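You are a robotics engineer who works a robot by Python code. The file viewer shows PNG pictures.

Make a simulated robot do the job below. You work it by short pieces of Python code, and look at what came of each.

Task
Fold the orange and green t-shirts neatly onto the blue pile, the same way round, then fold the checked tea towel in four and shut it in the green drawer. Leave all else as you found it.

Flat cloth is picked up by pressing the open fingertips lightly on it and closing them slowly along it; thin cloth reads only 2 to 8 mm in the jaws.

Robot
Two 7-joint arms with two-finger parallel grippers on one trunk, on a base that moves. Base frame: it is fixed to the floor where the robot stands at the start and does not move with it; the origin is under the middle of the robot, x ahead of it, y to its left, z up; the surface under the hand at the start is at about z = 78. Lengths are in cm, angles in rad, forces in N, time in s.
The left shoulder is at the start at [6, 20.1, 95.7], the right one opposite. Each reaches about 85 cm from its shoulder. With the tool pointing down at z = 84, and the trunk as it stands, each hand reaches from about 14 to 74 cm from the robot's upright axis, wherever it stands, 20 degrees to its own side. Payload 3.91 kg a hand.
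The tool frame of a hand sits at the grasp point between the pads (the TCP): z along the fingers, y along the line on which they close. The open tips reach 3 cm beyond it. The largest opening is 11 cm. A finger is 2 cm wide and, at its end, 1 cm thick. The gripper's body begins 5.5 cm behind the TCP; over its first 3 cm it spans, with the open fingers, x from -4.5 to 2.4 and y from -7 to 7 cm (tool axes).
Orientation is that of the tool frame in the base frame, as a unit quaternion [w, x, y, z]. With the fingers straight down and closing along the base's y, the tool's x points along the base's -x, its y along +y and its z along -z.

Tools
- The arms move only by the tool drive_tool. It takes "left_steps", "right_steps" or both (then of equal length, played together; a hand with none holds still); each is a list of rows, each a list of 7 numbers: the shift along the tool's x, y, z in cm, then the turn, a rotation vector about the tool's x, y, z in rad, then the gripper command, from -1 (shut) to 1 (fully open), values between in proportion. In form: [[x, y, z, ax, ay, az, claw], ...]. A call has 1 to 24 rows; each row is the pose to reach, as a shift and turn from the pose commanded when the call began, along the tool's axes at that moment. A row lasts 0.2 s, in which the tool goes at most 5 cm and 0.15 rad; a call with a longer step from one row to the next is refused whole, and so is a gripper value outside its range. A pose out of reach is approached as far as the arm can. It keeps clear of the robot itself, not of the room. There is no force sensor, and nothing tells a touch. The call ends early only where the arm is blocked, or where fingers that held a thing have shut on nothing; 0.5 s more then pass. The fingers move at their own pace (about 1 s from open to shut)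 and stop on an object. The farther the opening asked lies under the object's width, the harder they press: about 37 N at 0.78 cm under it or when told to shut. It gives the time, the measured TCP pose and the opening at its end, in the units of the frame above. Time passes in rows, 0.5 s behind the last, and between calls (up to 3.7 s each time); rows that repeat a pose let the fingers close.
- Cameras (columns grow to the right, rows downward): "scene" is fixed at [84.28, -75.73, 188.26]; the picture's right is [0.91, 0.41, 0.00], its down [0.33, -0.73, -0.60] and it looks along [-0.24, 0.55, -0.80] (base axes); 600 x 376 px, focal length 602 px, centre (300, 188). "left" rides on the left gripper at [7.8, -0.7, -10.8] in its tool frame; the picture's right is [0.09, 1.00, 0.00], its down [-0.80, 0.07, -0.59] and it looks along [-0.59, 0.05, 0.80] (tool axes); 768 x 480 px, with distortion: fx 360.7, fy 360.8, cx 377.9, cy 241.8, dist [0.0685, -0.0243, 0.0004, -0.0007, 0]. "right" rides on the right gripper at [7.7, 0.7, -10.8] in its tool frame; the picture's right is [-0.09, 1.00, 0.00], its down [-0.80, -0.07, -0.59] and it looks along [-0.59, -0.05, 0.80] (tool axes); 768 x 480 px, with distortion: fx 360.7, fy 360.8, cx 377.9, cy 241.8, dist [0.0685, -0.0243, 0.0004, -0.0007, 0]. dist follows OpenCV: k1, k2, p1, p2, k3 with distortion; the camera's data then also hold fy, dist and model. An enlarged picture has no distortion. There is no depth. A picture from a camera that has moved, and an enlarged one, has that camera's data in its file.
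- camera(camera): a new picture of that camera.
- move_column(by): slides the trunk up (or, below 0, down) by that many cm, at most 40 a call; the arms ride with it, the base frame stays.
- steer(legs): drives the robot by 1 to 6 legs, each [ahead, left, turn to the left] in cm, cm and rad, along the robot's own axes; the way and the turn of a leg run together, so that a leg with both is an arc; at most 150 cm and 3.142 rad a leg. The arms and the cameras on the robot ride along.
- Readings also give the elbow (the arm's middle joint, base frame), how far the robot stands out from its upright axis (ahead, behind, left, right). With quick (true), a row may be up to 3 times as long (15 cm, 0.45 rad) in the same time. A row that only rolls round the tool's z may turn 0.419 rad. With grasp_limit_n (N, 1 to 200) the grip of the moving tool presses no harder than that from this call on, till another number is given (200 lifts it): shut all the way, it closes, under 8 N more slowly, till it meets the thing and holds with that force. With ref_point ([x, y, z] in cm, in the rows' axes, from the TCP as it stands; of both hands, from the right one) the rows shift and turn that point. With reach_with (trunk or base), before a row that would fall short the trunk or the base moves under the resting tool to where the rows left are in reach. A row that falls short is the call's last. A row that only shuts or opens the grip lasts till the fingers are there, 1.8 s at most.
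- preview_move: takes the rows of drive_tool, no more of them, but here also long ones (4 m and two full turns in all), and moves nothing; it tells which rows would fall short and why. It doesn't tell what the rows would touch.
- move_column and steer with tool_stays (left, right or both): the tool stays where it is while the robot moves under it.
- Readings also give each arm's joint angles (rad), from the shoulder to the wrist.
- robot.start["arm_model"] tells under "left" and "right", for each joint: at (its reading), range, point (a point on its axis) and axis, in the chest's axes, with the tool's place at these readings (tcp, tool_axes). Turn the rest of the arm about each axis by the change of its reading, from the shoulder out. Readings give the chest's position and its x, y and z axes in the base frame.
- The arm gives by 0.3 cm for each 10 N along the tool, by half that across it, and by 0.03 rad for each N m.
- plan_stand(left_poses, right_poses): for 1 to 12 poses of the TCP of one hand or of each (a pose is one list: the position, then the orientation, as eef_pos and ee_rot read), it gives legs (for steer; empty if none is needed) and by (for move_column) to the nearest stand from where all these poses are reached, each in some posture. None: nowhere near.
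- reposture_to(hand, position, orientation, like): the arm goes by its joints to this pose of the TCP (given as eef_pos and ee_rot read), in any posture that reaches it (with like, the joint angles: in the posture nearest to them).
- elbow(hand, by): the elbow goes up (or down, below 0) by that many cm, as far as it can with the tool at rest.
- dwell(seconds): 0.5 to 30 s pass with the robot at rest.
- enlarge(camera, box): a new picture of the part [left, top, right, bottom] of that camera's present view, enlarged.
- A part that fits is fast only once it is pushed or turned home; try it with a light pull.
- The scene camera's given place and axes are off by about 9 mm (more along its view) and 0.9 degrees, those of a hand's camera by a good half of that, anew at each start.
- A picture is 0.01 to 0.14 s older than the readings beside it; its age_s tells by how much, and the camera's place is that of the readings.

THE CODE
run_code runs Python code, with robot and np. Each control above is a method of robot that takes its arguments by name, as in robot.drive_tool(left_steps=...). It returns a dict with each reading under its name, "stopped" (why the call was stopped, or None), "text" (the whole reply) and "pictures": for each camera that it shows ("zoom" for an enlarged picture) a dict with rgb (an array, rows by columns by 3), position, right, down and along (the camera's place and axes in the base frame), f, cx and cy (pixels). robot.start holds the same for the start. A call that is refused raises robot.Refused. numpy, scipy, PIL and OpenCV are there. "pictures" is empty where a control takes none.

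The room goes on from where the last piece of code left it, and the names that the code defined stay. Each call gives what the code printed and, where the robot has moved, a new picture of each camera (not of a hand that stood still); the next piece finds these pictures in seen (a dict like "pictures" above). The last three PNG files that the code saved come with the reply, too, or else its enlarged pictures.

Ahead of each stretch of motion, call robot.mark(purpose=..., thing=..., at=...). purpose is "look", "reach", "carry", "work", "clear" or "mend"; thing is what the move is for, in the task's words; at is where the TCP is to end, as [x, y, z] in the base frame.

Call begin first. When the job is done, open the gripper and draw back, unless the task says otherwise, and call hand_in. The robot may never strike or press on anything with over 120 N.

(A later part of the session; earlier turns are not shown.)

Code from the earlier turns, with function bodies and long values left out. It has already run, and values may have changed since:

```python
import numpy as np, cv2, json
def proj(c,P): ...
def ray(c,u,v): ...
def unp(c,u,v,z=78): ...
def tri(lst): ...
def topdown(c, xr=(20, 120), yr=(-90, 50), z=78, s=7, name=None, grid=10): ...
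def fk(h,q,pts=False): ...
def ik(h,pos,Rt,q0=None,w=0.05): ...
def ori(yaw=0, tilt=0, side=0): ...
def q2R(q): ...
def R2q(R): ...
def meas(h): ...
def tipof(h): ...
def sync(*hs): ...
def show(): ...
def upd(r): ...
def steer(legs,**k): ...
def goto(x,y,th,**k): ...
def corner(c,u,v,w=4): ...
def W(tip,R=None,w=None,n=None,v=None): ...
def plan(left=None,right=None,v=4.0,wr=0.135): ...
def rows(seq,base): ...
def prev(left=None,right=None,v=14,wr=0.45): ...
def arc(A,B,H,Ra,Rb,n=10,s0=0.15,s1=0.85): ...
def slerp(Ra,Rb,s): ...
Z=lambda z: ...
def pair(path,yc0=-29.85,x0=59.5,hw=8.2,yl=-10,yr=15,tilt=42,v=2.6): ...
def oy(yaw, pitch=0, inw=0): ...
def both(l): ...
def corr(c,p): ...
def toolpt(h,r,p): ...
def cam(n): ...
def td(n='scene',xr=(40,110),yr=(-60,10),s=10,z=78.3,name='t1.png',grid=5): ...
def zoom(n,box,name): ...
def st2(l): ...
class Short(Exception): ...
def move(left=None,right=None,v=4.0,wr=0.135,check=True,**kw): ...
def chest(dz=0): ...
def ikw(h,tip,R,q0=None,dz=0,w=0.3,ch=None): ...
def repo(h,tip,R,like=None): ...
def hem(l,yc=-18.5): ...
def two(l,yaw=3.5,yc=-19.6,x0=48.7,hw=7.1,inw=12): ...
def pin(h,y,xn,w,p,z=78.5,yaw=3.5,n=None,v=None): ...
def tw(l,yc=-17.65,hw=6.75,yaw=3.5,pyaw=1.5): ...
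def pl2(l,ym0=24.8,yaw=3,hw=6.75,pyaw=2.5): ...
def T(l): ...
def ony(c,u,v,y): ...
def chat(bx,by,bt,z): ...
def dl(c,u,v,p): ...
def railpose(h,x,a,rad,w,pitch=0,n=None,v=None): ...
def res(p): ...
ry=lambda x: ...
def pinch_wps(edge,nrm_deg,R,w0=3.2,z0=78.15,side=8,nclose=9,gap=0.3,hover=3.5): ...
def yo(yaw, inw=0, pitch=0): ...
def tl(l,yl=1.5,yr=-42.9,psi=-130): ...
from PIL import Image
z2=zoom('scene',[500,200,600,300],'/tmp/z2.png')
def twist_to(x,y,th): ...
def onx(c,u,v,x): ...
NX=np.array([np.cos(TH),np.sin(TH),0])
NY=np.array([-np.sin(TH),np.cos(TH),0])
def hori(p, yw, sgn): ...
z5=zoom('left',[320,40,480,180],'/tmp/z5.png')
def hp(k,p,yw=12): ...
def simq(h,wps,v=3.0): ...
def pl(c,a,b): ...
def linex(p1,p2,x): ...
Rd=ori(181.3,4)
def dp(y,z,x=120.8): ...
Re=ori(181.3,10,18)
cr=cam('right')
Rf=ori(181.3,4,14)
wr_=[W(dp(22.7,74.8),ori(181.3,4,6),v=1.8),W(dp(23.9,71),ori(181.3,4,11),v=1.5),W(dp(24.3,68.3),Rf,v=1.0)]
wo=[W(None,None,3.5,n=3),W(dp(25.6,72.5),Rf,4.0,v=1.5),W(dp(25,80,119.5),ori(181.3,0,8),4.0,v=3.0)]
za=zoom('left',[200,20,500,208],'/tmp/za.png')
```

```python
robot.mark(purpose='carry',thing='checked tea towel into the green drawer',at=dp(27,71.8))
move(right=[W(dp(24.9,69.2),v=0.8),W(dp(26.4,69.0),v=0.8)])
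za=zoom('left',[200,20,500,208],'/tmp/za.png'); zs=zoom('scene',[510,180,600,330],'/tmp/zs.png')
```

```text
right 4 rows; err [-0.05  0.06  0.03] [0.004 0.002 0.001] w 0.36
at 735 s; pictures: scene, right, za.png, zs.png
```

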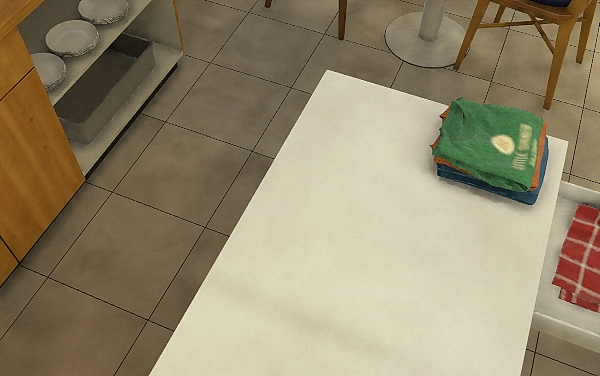

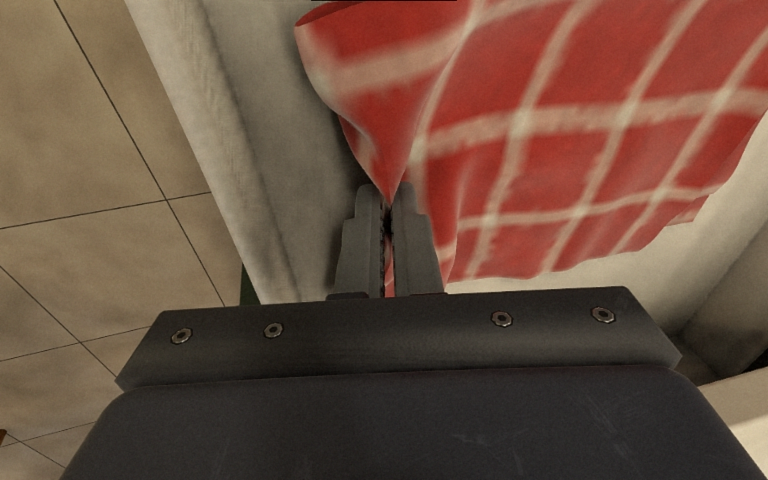

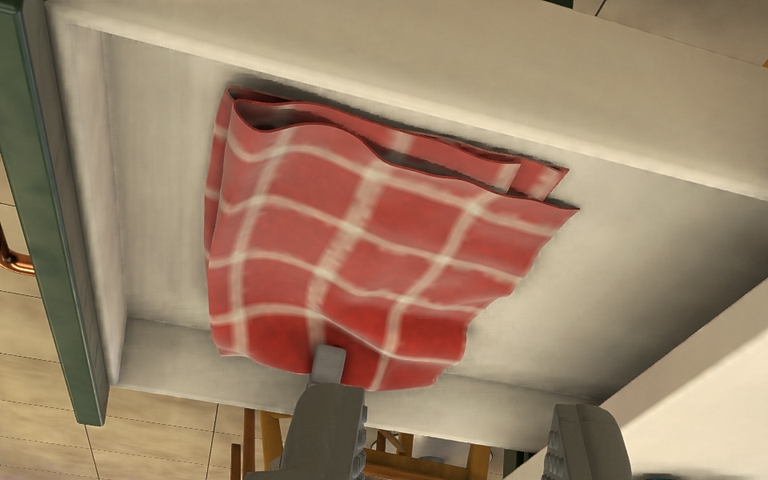

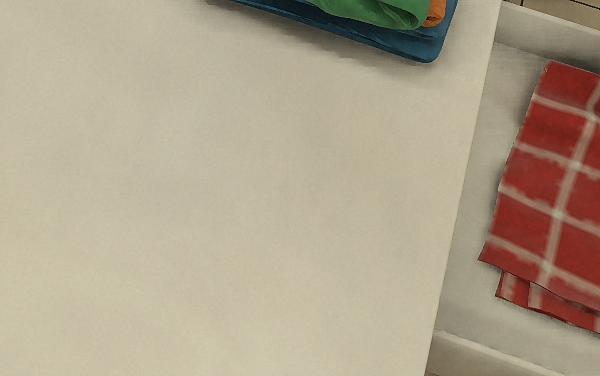

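```python
robot.mark(purpose='clear',thing='checked tea towel',at=[122,25,85])
move(right=[W(None,None,2.6,n=3),W(None,None,2.6,n=1),W(dp(27.8,73.5),Rf,2.6,v=1.5),W([123,24,82],ori(181.3,0,8),2.6,v=3.0)]); show()
za=zoom('left',[200,20,500,208],'/tmp/za.png'); zs=zoom('scene',[510,180,600,330],'/tmp/zs.png')
```

```text
right 12 rows; err [-0.    0.    0.08] [0.005 0.006 0.003] w 2.61
left tip [125.96 -22.08  91.89] z [-0.17  0.65 -0.74] w 2.97 q [1.203, 1.276, 1.97, 1.454, -1.021, 1.682, -0.911] elb [157.0, -42.1, 94.1]
right tip [122.98  24.02  82.08] z [-0.   -0.13 -0.99] w 2.61 q [0.211, 0.668, 0.489, 1.592, -0.59, 1.061, 0.503] elb [146.8, 42.9, 118.6]
base [173.65, 9.79, -3.124] chest [173.6, 9.91, 95.19] out [56.0, 29.0, 58.0, 41.0] t 742.5 stopped None
at 742 s; pictures: scene, right, za.png, zs.png
```

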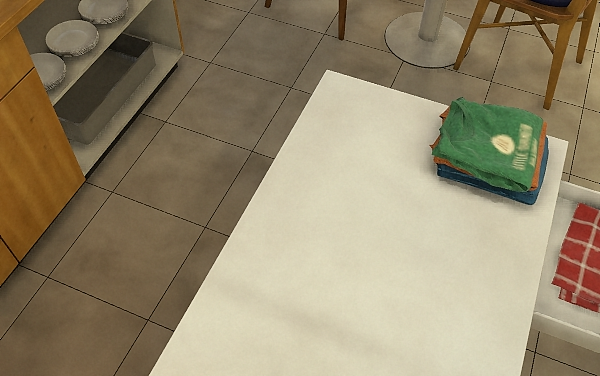

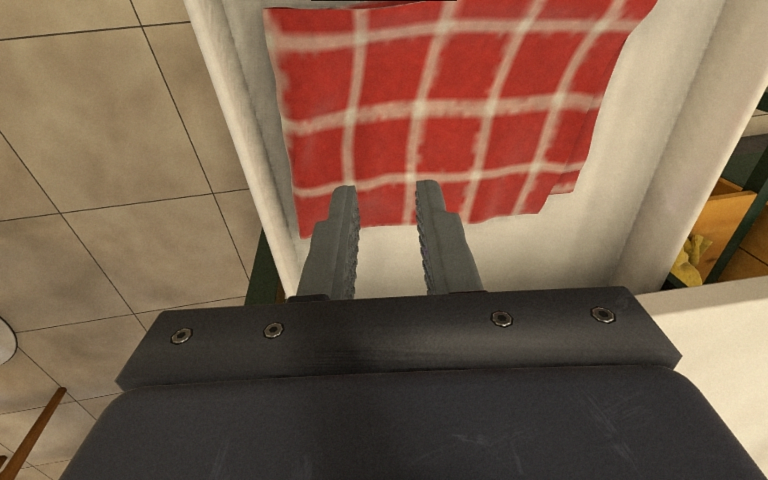

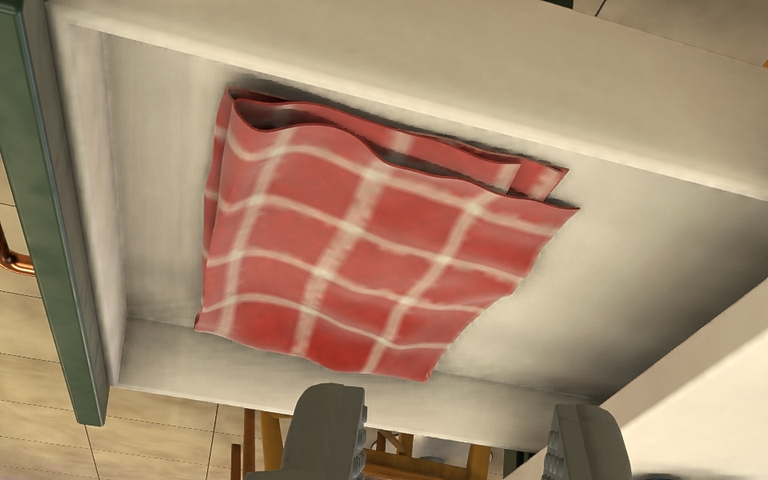

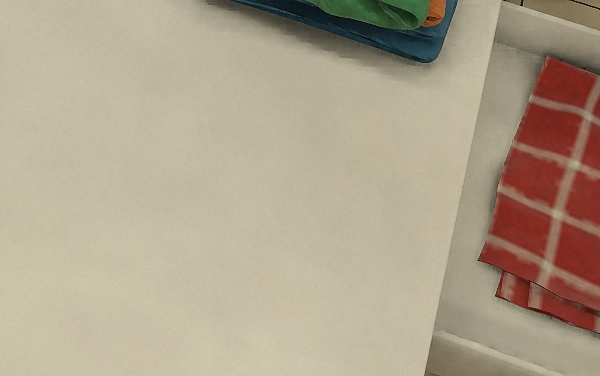

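```python
cl=td('left',(102,138),(-8,36),18,67.6,'/tmp/t1.png',5)
cr=td('right',(102,138),(-8,36),18,67.6,'/tmp/t2.png',5)
zr=zoom('right',[480,110,680,235],'/tmp/zr.png')
print('fold near',T([(za,195,329),(cr,264,9)]),'fold far',T([(za,428,380),(cr,300,237),(zs,547,57)]))
print('top far',T([(za,579,208),(cr,539,213),(zs,478,260)]),'bottom far',T([(za,568,169),(cr,573,191),(zs,495,296)]))
```

```text
fold near (array([129.6,  29.2,  68.2]), array([0.11, 0.11])) fold far (array([111.9,  30.3,  68.4]), array([0.29, 0.16, 0.2 ]))
top far (array([110.6,   6.1,  67.1]), array([0.02, 0.07, 0.07])) bottom far (array([112.7,   3.2,  67.1]), array([0.01, 0.13, 0.12]))
at 742 s; pictures: t1.png, t2.png, zr.png
```

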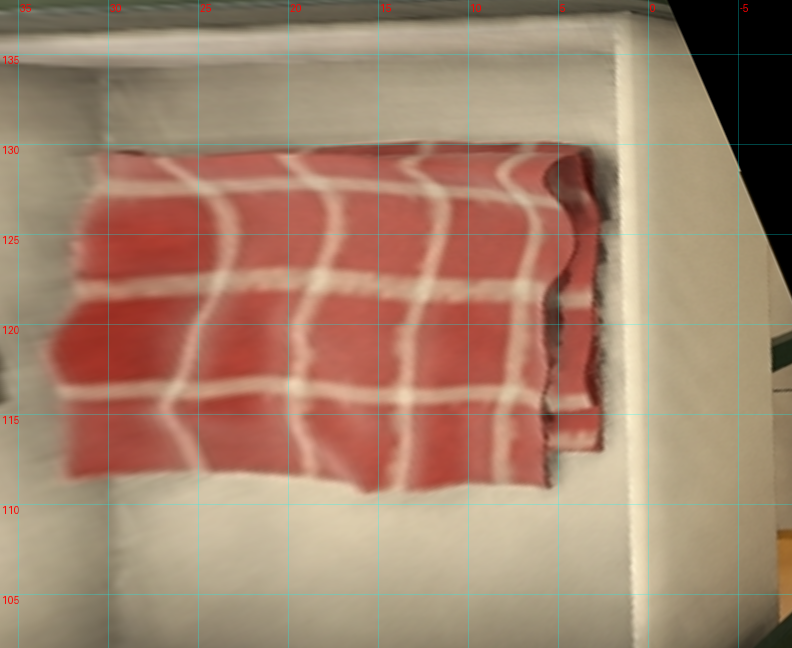

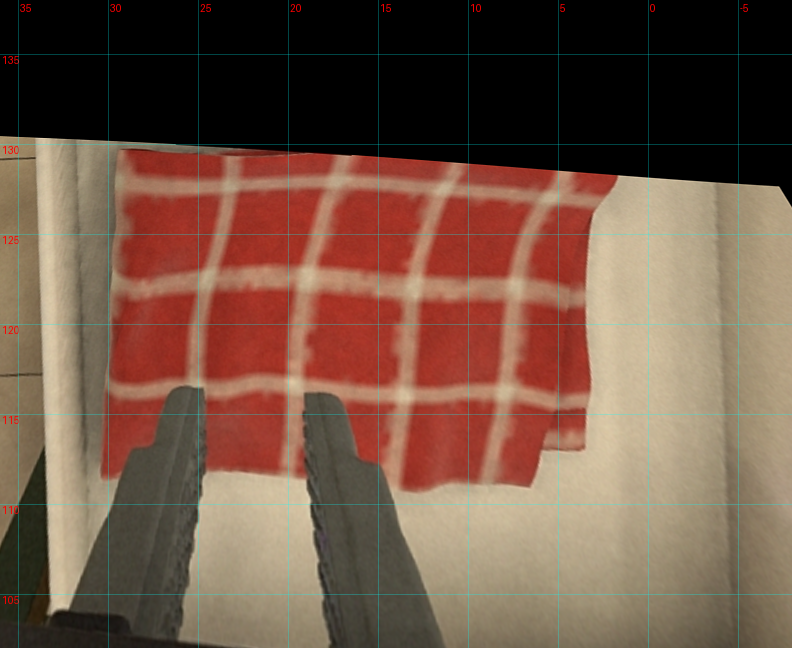

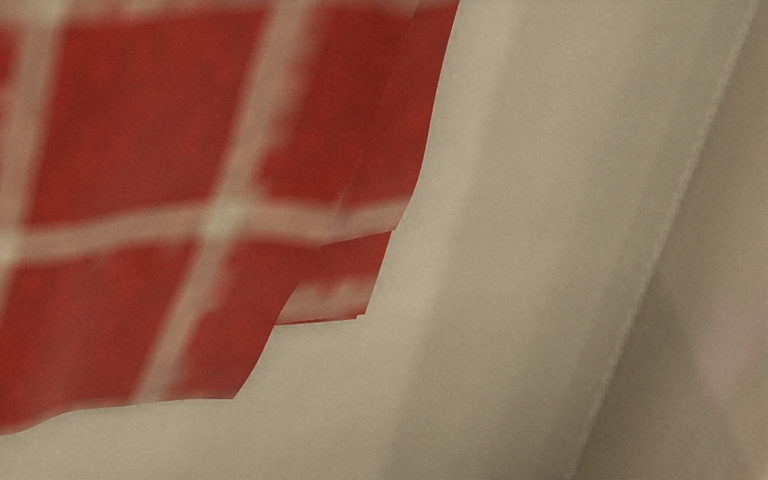

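```python
RLa=ori(100,21); RRa=ori(181.3,4,30)
wl=[W([120,-5,82],ori(102,28),1.0),W([116.4,4.3,70.5],RLa,0.0,v=3.0)]
wr_=[W([123.6,17,76],ori(181.3,2,20),1.0),W([124,11.2,71],RRa,0.0,v=3.0)]
prev(left=wl+[W([116.4,5.0,67.5]),W(None)],right=wr_+[W([124,10.6,67.9]),W([126,10.6,67.9])])
```

```text
every row is in reach
at 742 s; pictures: scene
```

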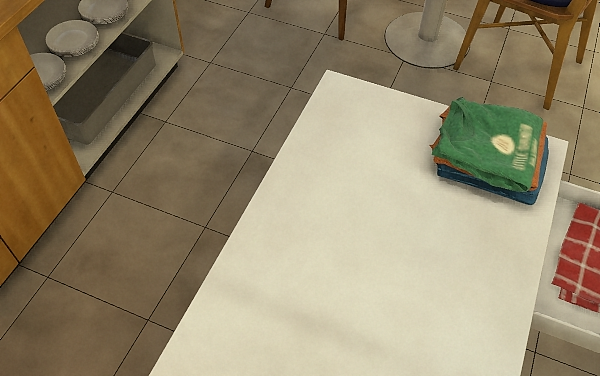

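```python
robot.mark(purpose='reach',thing='checked tea towel (line up its top layer)',at=[124,12.7,73.6])
move(left=wl,right=wr_); show()
```

```text
left 12 rows; err [ 0.02 -0.    0.04] [ 0.003  0.005 -0.005] w 0.0
right 12 rows; err [0.   0.12 0.06] [ 0.006 -0.    -0.002] w 0.0
left tip [116.42   4.31  70.54] z [-0.06  0.36 -0.93] w 0.0 q [0.525, 1.536, 1.365, 1.37, -1.529, 1.323, -0.588] elb [139.2, -27.1, 90.5]
right tip [124.    11.33  71.05] z [-0.05 -0.5  -0.87] w 0.0 q [0.283, 0.986, 0.555, 1.707, -0.593, 0.532, 0.513] elb [140.2, 43.4, 110.0]
base [173.65, 9.79, -3.124] chest [173.53, 9.98, 95.19] out [63.0, 29.0, 44.0, 42.0] t 746.1 stopped None
at 746 s; pictures: scene, right, left
```

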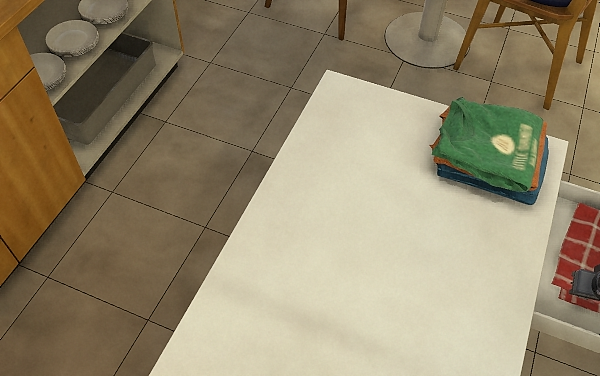

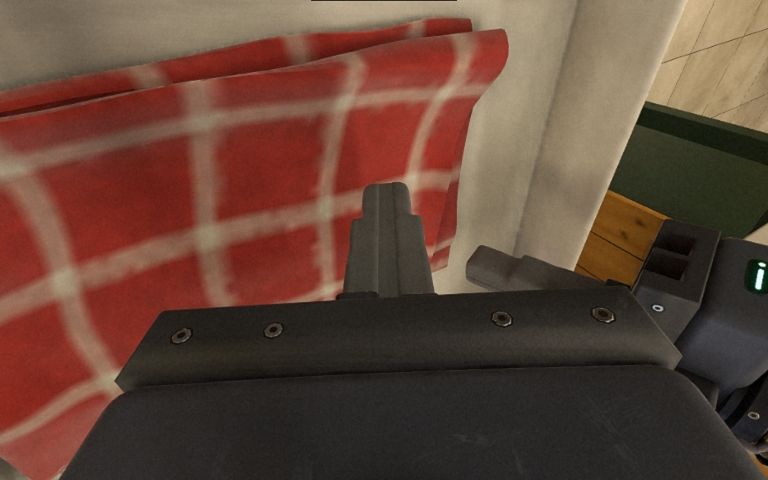

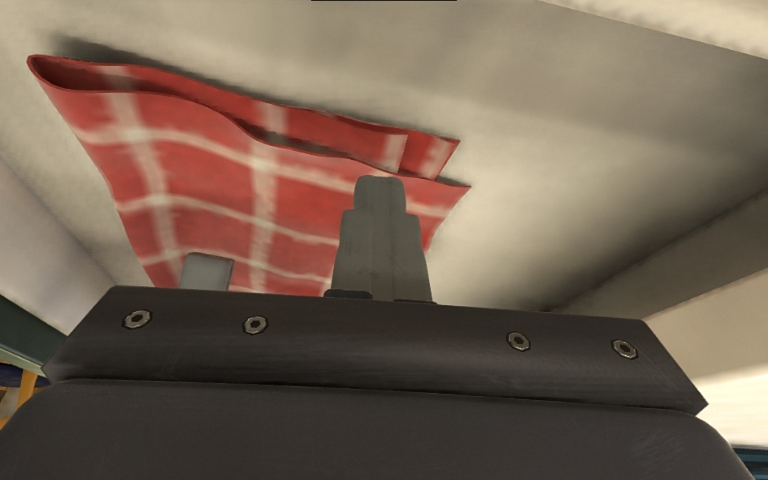

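```python
zl=zoom('left',[220,70,490,239],'/tmp/zl.png'); cl=cam('left'); cr=cam('right')
for nm,(u,v),z in (('L1 corner',(460,140),67.2),('L3 corner',(407,135),67.5),('L4 corner',(471,186),67.2),('L4 edge',(385,172),67.8),('L4 edge',(330,157),67.9),('L3 edge',(340,122),67.5)):
    print(nm,np.round(unp(cl,u,v,z),1))
print('loop tip',T([(cl,28,60),(cr,505,35)]))
```

```text
L1 corner [112.8   3.3  67.2]
L3 corner [115.4   3.4  67.5]
L4 corner [110.8   6.1  67.2]
L4 edge [115.8   5.7  67.8]
L4 edge [118.7   5.3  67.9]
L3 edge [118.5   3.5  67.5]
loop tip (array([129.4,   2.9,  68.7]), array([0.09, 0.09]))
at 746 s; pictures: zl.png
```

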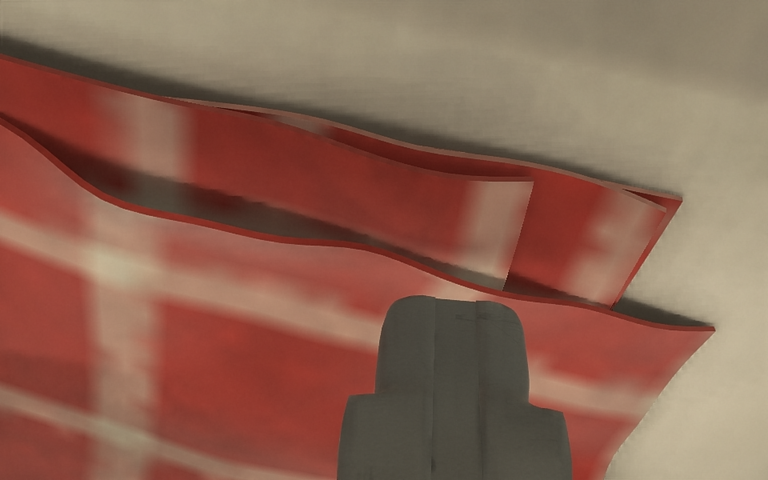

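```python
robot.mark(purpose='work',thing='checked tea towel (line up its top layer)',at=[126,12,70.6])
move(left=[W([116.5,4.6,68.6],v=1.2),W([116.5,4.65,67.6],v=0.5)],right=[W([123.8,10.7,69.1],v=1.2),W([123.8,10.6,68.1],v=0.5)])
zl=zoom('left',[0,20,520,345],'/tmp/zl.png')
```

```text
left 5 rows; err [ 0.03 -0.02  0.09] [ 0.003  0.005 -0.005] w 0.0
right 5 rows; err [-0.07 -0.03  0.08] [ 0.006 -0.    -0.002] w 0.0
at 748 s; pictures: scene, right, left, zl.png
```

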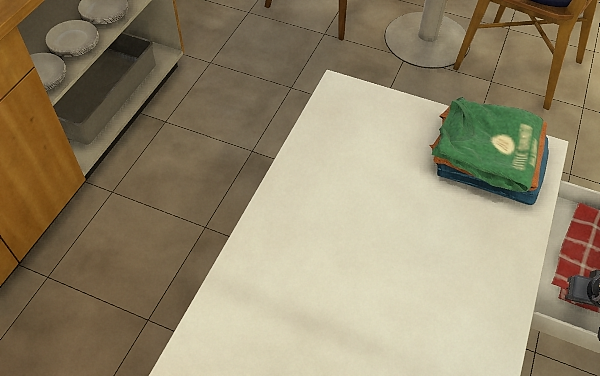

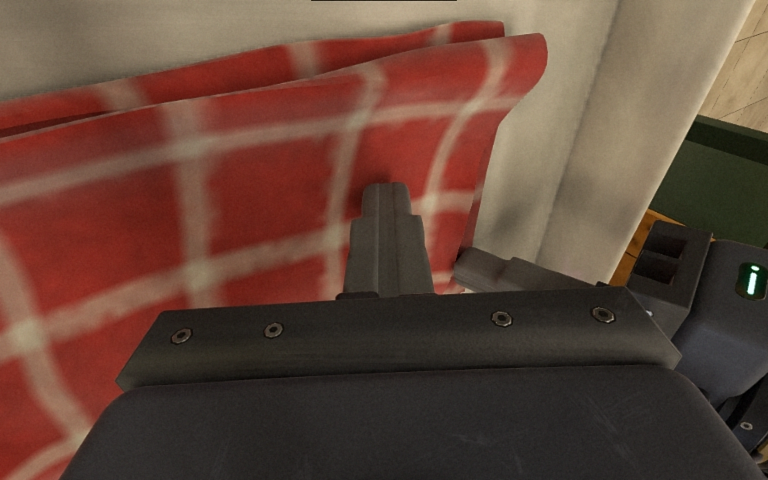

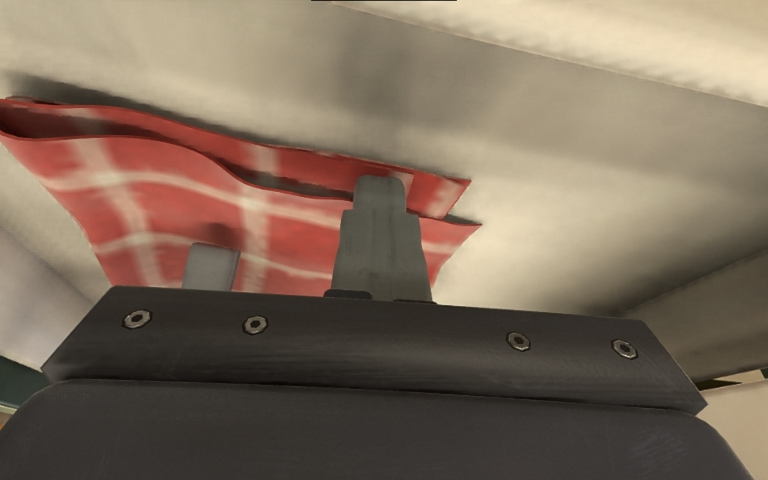

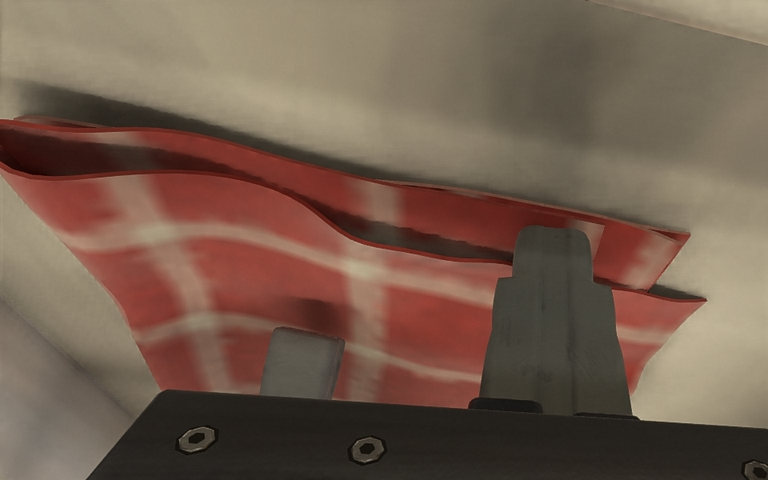

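```python
move(left=[W([116.5,4.65,67.45],n=1),W(None)],right=[W([123.8,10.6,67.9],n=1),W([125.8,10.5,67.9],v=0.5)])
zl=zoom('left',[0,20,520,345],'/tmp/zl.png'); cl=cam('left')
```

```text
left 6 rows; err [-0.01 -0.01  0.09] [ 0.003  0.005 -0.005] w 0.0
right 6 rows; err [-0.07 -0.03  0.02] [ 0.006 -0.    -0.002] w 0.0
at 750 s; pictures: scene, right, zl.png
```

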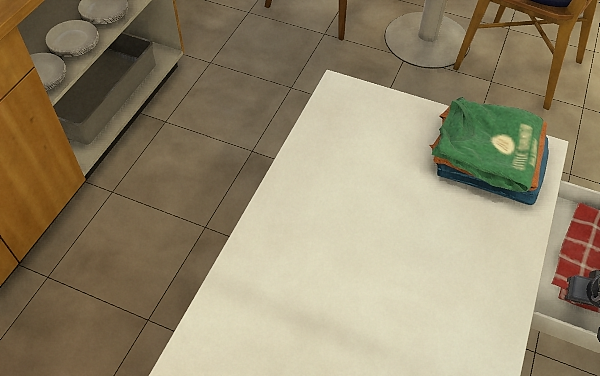

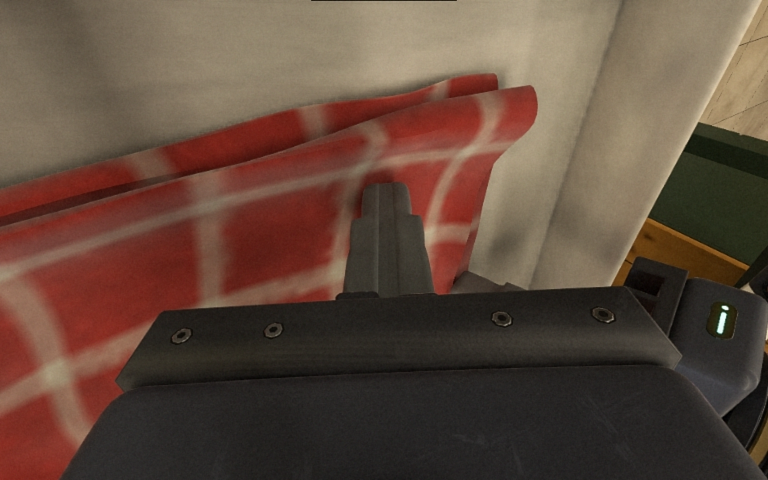

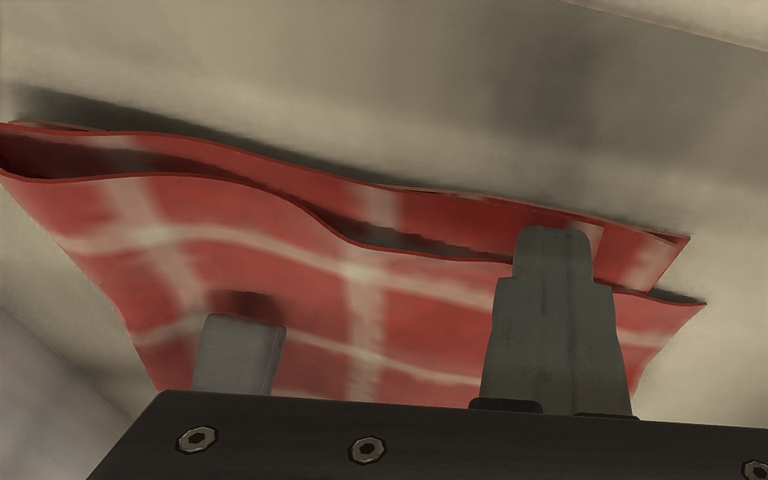

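```python
move(left=[W([116.5,4.65,67.15],n=2)],right=[W([125.5,10.5,67.45],n=2)])
```

```text
left 2 rows; err [ 0.02 -0.    0.31] [-0.003  0.004 -0.004] w 0.0
right 2 rows; err [-0.03 -0.02  0.23] [ 0.004 -0.    -0.002] w 0.0
at 751 s; pictures: scene
```

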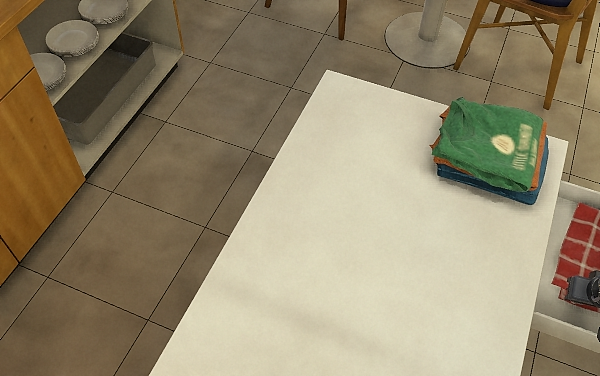

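```python
move(right=[W([127.3,10.45,67.5],v=0.45)])
zl=zoom('left',[0,20,520,345],'/tmp/zl.png'); cl=cam('left')
```

```text
right 5 rows; err [-0.23 -0.01  0.18] [ 0.004  0.006 -0.002] w 0.0
at 752 s; pictures: scene, right, zl.png
```

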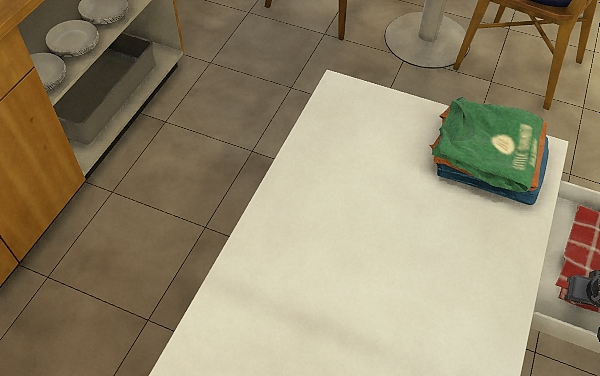

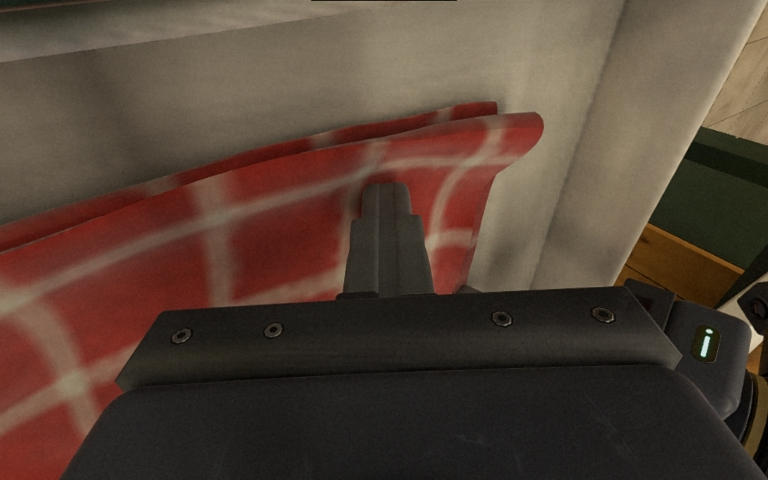

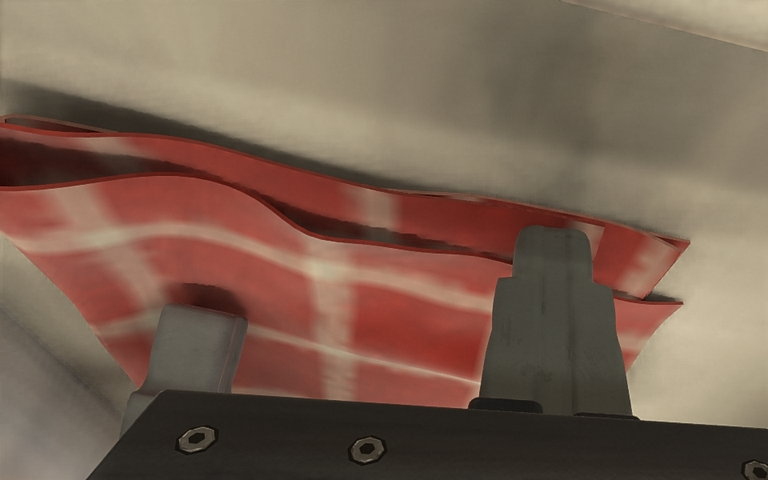

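```python
print('L4 corner',np.round(unp(zl,683,303,67.2),1),'L1',np.round(unp(zl,690,241,67.1),1))
move(right=[W([128.4,10.4,67.5],v=0.45)])
robot.mark(purpose='clear',thing='checked tea towel',at=[127,22,85])
move(left=[W([116.5,4.5,69],v=1.0),W([118,-1,78],ori(102,24),v=3.0)],right=[W([128.2,10.8,69.4],v=1.0),W([127,19,80],ori(181.3,2,14),v=3.0)]); show()
```

```text
L4 corner [111.8   6.1  67.2] L1 [112.9   3.3  67.1]
right 3 rows; err [-0.2  -0.04  0.18] [ 0.004  0.006 -0.004] w 0.0
left 7 rows; err [ 0.03 -0.01  0.03] [-0.001  0.002 -0.003] w 0.0
right 7 rows; err [ 0.   -0.05  0.06] [-0.004  0.     0.001] w 0.0
left tip [118.02  -1.01  78.03] z [-0.09  0.4  -0.91] w 0.0 q [0.66, 1.405, 1.501, 1.48, -1.417, 1.415, -0.581] elb [142.1, -31.8, 93.5]
right tip [127.01  18.94  80.06] z [-0.03 -0.25 -0.97] w 0.0 q [0.202, 0.642, 0.51, 1.792, -0.555, 0.84, 0.588] elb [147.4, 42.8, 119.3]
base [173.65, 9.79, -3.124] chest [173.56, 9.96, 95.2] out [61.0, 29.0, 49.0, 41.0] t 755.5 stopped None
at 756 s; pictures: scene, right, left
```

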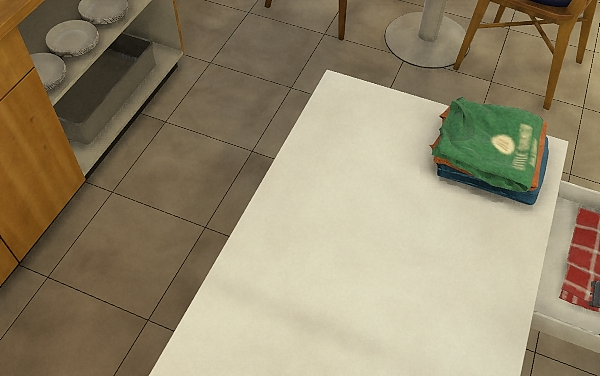

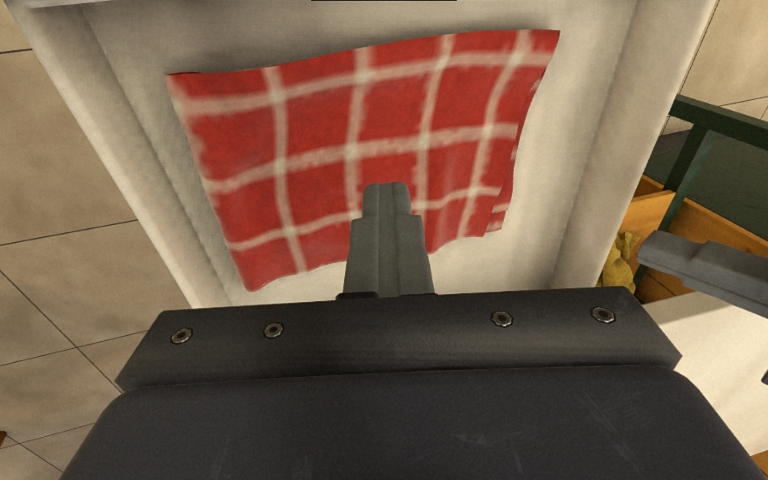

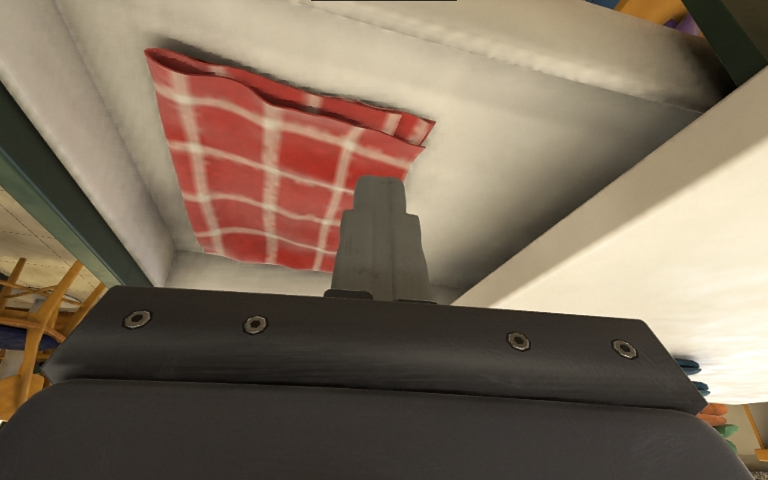

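```python
cr=td('right',(102,138),(-8,36),18,67.6,'/tmp/t2.png',5); cl=cam('left')
for nm,(u,v),z in (('L1 corner',(436,122),67.1),('L3 corner',(402,113),67.4),('L4 corner',(425,147),67.3)):
    print(nm,np.round(unp(cl,u,v,z),1))
print('loop',T([(cl,145,50),(cr,560,31)]))
# front face
def onplane(k,y,z):
    p=np.array([105.15,13.0,z])+k*NX; return p+(y-13)*NY
for h,y,t0_,t1_ in (('right',11,15,40),('right',24.5,12,40),('right',2,15,40)):
    ws=[W(onplane(36,y,80),ori(181.3,t0_-5)),W(onplane(35.5,y,72.6),ori(181.3,t0_)),W(onplane(20,y,72.4),ori(181.3,30)),W(onplane(0.5,y,72),ori(181.3,t1_))]
    print(h,y); prev(left=[W([128,-24,92],ori(150,20))],right=ws)
```

```text
L1 corner [112.8   3.5  67.1]
L3 corner [115.4   3.2  67.4]
L4 corner [112.6   5.8  67.3]
loop (array([130.8,   2.8,  68.5]), array([0.11, 0.11]))
right 11
every row is in reach
right 24.5
every row is in reach
right 2
every row is in reach
at 756 s; pictures: scene, t2.png
```

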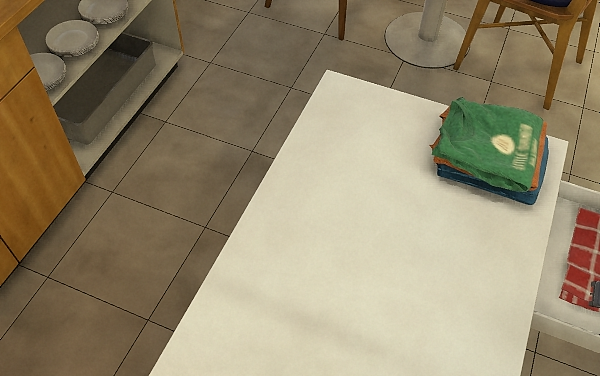

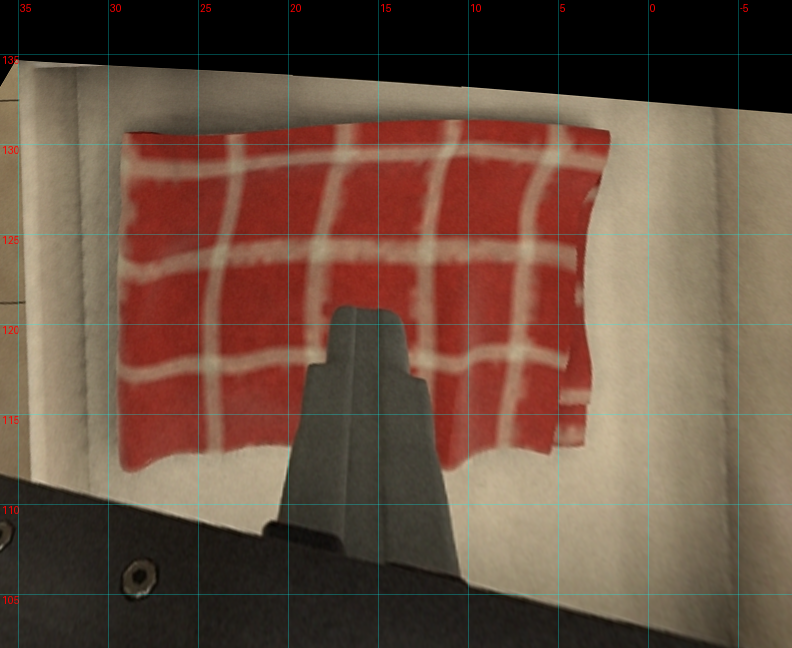

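```python
def onplane(k,y,z): return np.array([105.05,13.0,z])+k*NX+(y-13)*NY
Y=25.0
wr_=[W(onplane(34.5,Y-1,80),ori(181.3,12),v=3.5),W(onplane(36.2,Y,76.5),ori(181.3,16),v=2.5),W(onplane(35.3,Y,71.8),ori(181.3,19),v=2.0)]
wl=[W([123,-13,85],ori(118,27),3.0),W([126,-19,87],ori(132,29),5.0),W([128,-22,88],ori(140,30),6.0)]
push=[W(onplane(33,Y,71.6),ori(181.3,21),v=1.0),W(onplane(20,Y,71.2),ori(181.3,32),v=2.2),W(onplane(4,Y,70.6),ori(181.3,44),v=2.2),W(onplane(1.5,Y,70.5),ori(181.3,45),v=1.0),W(onplane(0.3,Y,70.5),v=0.5)]
prev(left=wl,right=wr_+push)
robot.mark(purpose='reach',thing='green drawer front',at=[float(x) for x in onplane(36.3,Y,74.6)])
move(left=wl,right=wr_)
robot.mark(purpose='work',thing='green drawer (push shut)',at=[float(x) for x in onplane(2.4,Y,72.6)])
move(right=push); show()
```

```text
every row is in reach
left 9 rows; err [ 0.01 -0.07 -0.03] [ 0.001  0.002 -0.004] w 6.0
right 9 rows; err [-0.11 -0.05  0.02] [ 0.004 -0.002  0.001] w 0.0
right 23 rows; err [ 0.41 -0.24  0.2 ] [ 0.    -0.003  0.01 ] w 0.0
left tip [128.04 -22.08  87.97] z [-0.38  0.32 -0.87] w 6.0 q [1.381, 1.155, 1.901, 1.862, -1.278, 1.41, -0.195] elb [162.8, -43.5, 97.6]
right tip [105.5   24.74  70.69] z [-0.7  -0.02 -0.71] w 0.0 q [0.075, 1.025, 0.143, 1.56, -2.265, 0.417, 1.955] elb [138.5, 37.6, 110.9]
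base [173.65, 9.79, -3.124] chest [173.7, 9.89, 95.16] out [69.0, 29.0, 60.0, 35.0] t 762.6 stopped None
at 763 s; pictures: scene, right, left
```

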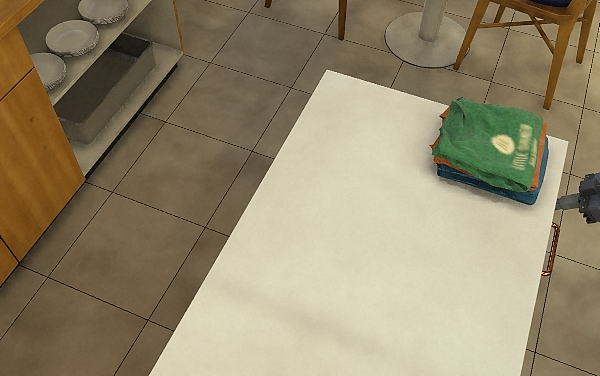

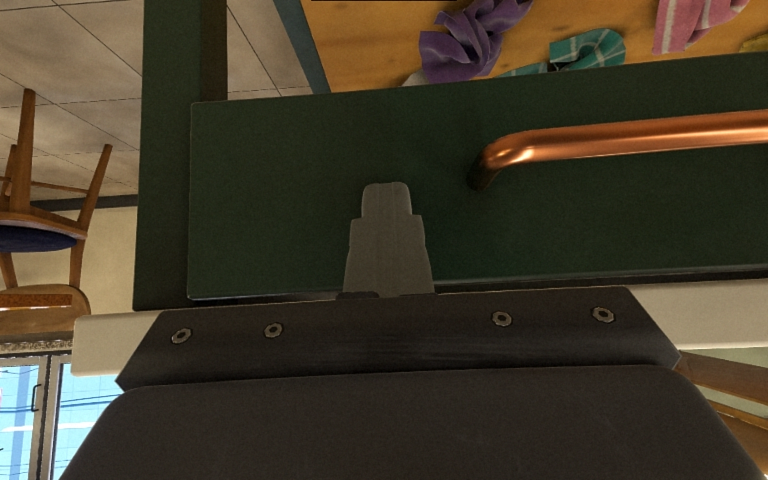

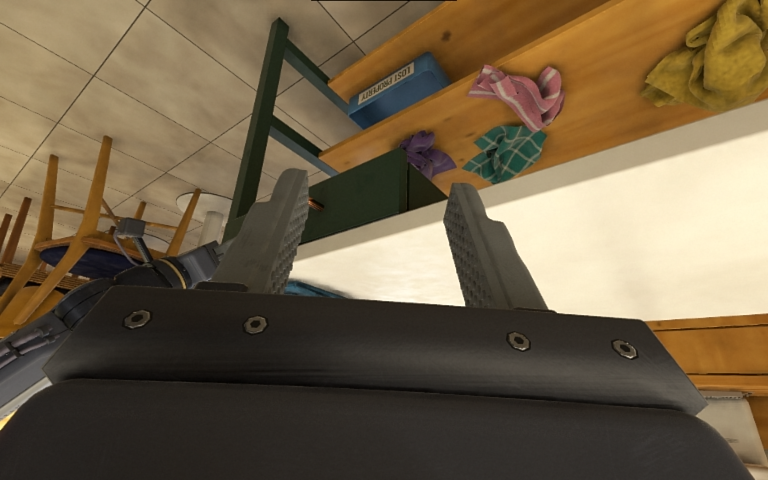

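```python
z2b=zoom('scene',[500,200,600,300],'/tmp/z2b.png')
Image.fromarray(np.concatenate([z2['rgb'][:,330:500],z2b['rgb'][:,330:500]],1)).resize((680,752)).save('/tmp/cmp.png')
def edge(im,r):
    a=im[r-3:r+4,380:480].astype(float).mean(0); s=a[:,0]-a[:,1]; s=np.clip(s-s[-15:].mean()-8,0,None); return 380+(s*np.arange(100)).sum()/s.sum()
print([round(edge(z2b['rgb'],r)-edge(z2['rgb'],r),2) for r in (130,160,180,230,250)],'px; about 12 px a cm')
zt=zoom('left',[360,50,600,200],'/tmp/zt.png')
```

```text
[np.float64(1.09), np.float64(0.86), np.float64(0.68), np.float64(1.22), np.float64(1.12)] px; about 12 px a cm
at 763 s; pictures: z2b.png, cmp.png, zt.png
```

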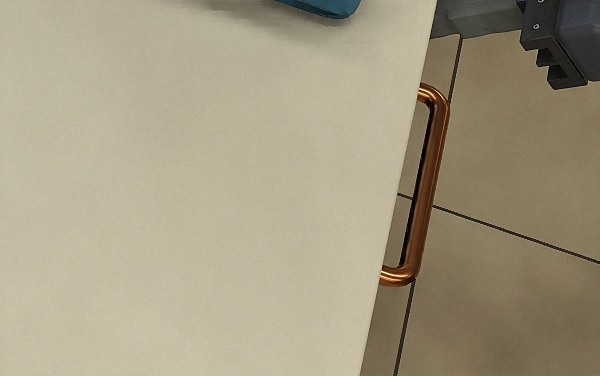

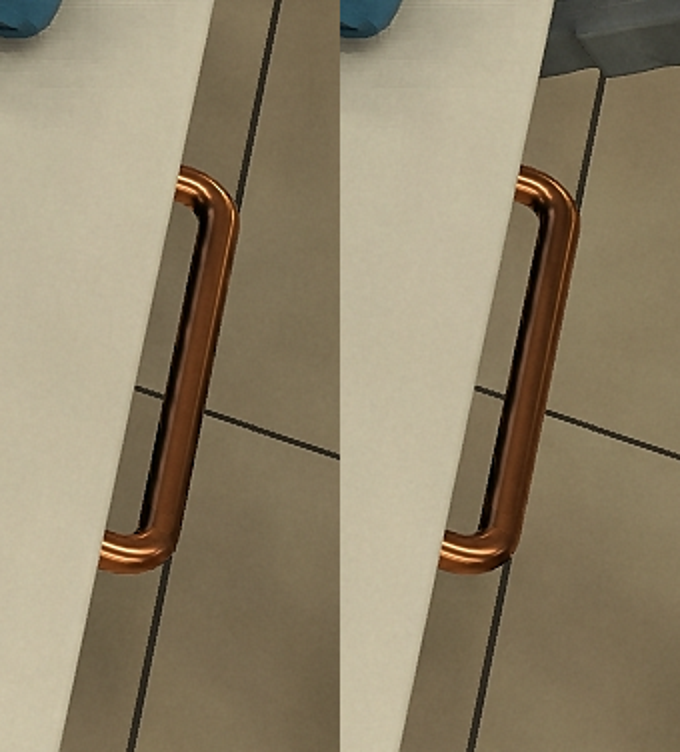

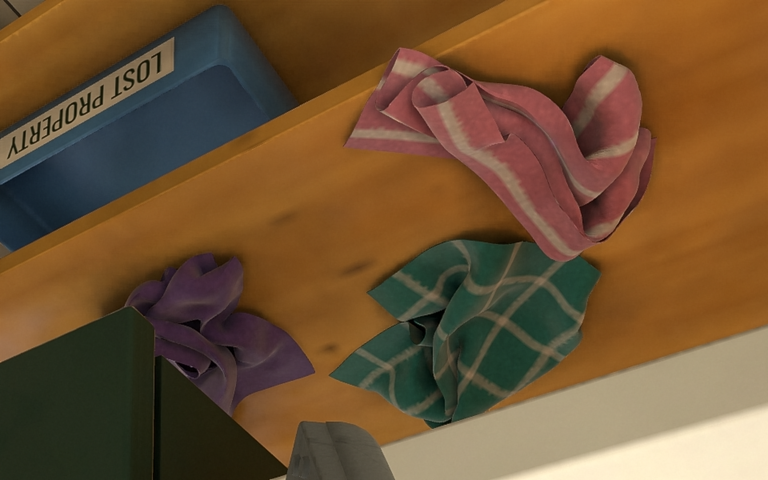

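```python
p,e=T([(zt,346,146),(z5,225,109)]); print('pink corner',p,e)
zz=p[2]
print('teal',[np.round(unp(zt,u,v,zz+0.5),1) for u,v in ((330,376),(369,292),(600,270),(435,428))])
print('grid',np.linalg.norm(unp(zt,508,322,zz+3)-unp(zt,478,355,zz+3)),np.linalg.norm(unp(zt,508,322,zz+3)-unp(zt,553,352,zz+3)))
robot.mark(purpose='clear',thing='green drawer',at=[128,29,91])
move(right=[W(onplane(5,Y,73.5),ori(181.3,42),0.0,v=2.5),W([120,27,81],ori(181.3,30),4.0,v=3.5),W([127,29,88],ori(181.3,22),8.0,v=3.5)],left=[W(None,None,6.5),W(None,None,7.5),W(None,None,8.0)]); show()
zs=zoom('scene',[410,80,590,225],'/tmp/zs.png'); z2b=zoom('scene',[500,200,600,300],'/tmp/z2b.png')
print([round(edge(z2b['rgb'],r)-edge(z2['rgb'],r),2) for r in (130,160,180,230,250)])
```

```text
pink corner [81.1 -9.  35.5] [0.02 0.02]
teal [array([58.3,  2.4, 36. ]), array([66.9, -4.7, 36. ]), array([ 60. , -19.9,  36. ]), array([45.6, -2.3, 36. ])]
grid 4.326832359858969 5.929297536885538
left 10 rows; err [-0.01 -0.07  0.02] [ 0.003  0.004 -0.006] w 7.98
right 10 rows; err [-0.09  0.01  0.04] [0.001 0.003 0.004] w 7.95
left tip [127.99 -22.05  88.03] z [-0.38  0.33 -0.86] w 7.98 q [1.382, 1.155, 1.902, 1.862, -1.276, 1.408, -0.197] elb [162.9, -43.6, 97.6]
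right tip [126.9   29.01  88.04] z [-0.38 -0.01 -0.93] w 7.95 q [0.087, 0.23, 0.286, 2.014, -0.744, 0.7, 0.634] elb [159.6, 41.8, 125.9]
base [173.65, 9.78, -3.124] chest [173.65, 9.92, 95.19] out [50.0, 29.0, 60.0, 39.0] t 765.8 stopped None
[np.float64(0.76), np.float64(1.1), np.float64(1.28), np.float64(1.34), np.float64(1.3)]
at 766 s; pictures: scene, right, left, zs.png, z2b.png
```

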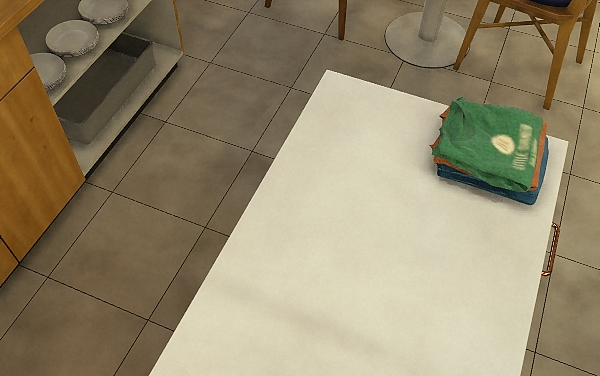

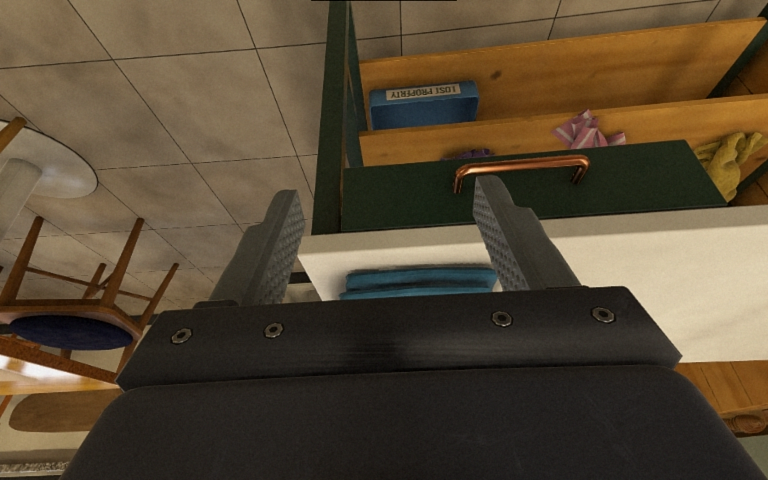

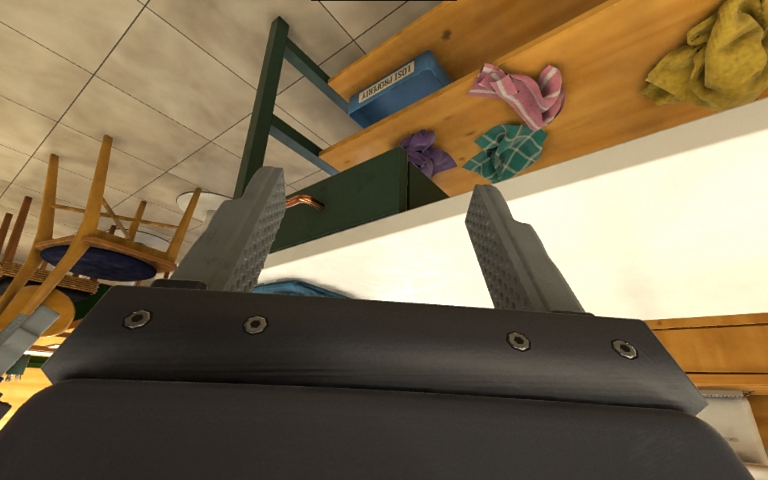

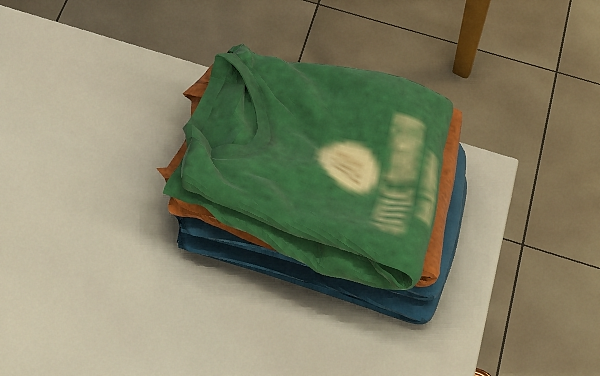

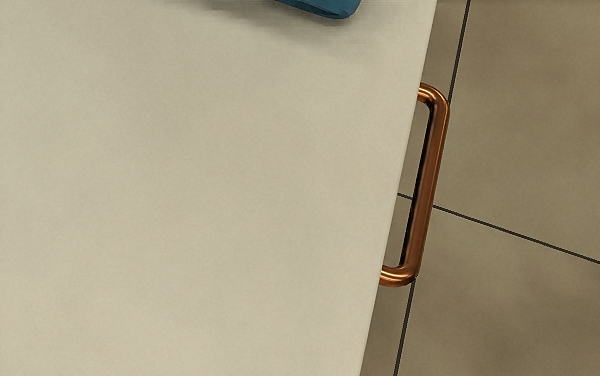

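Request:
hand_in()

```text
Handed in.
```

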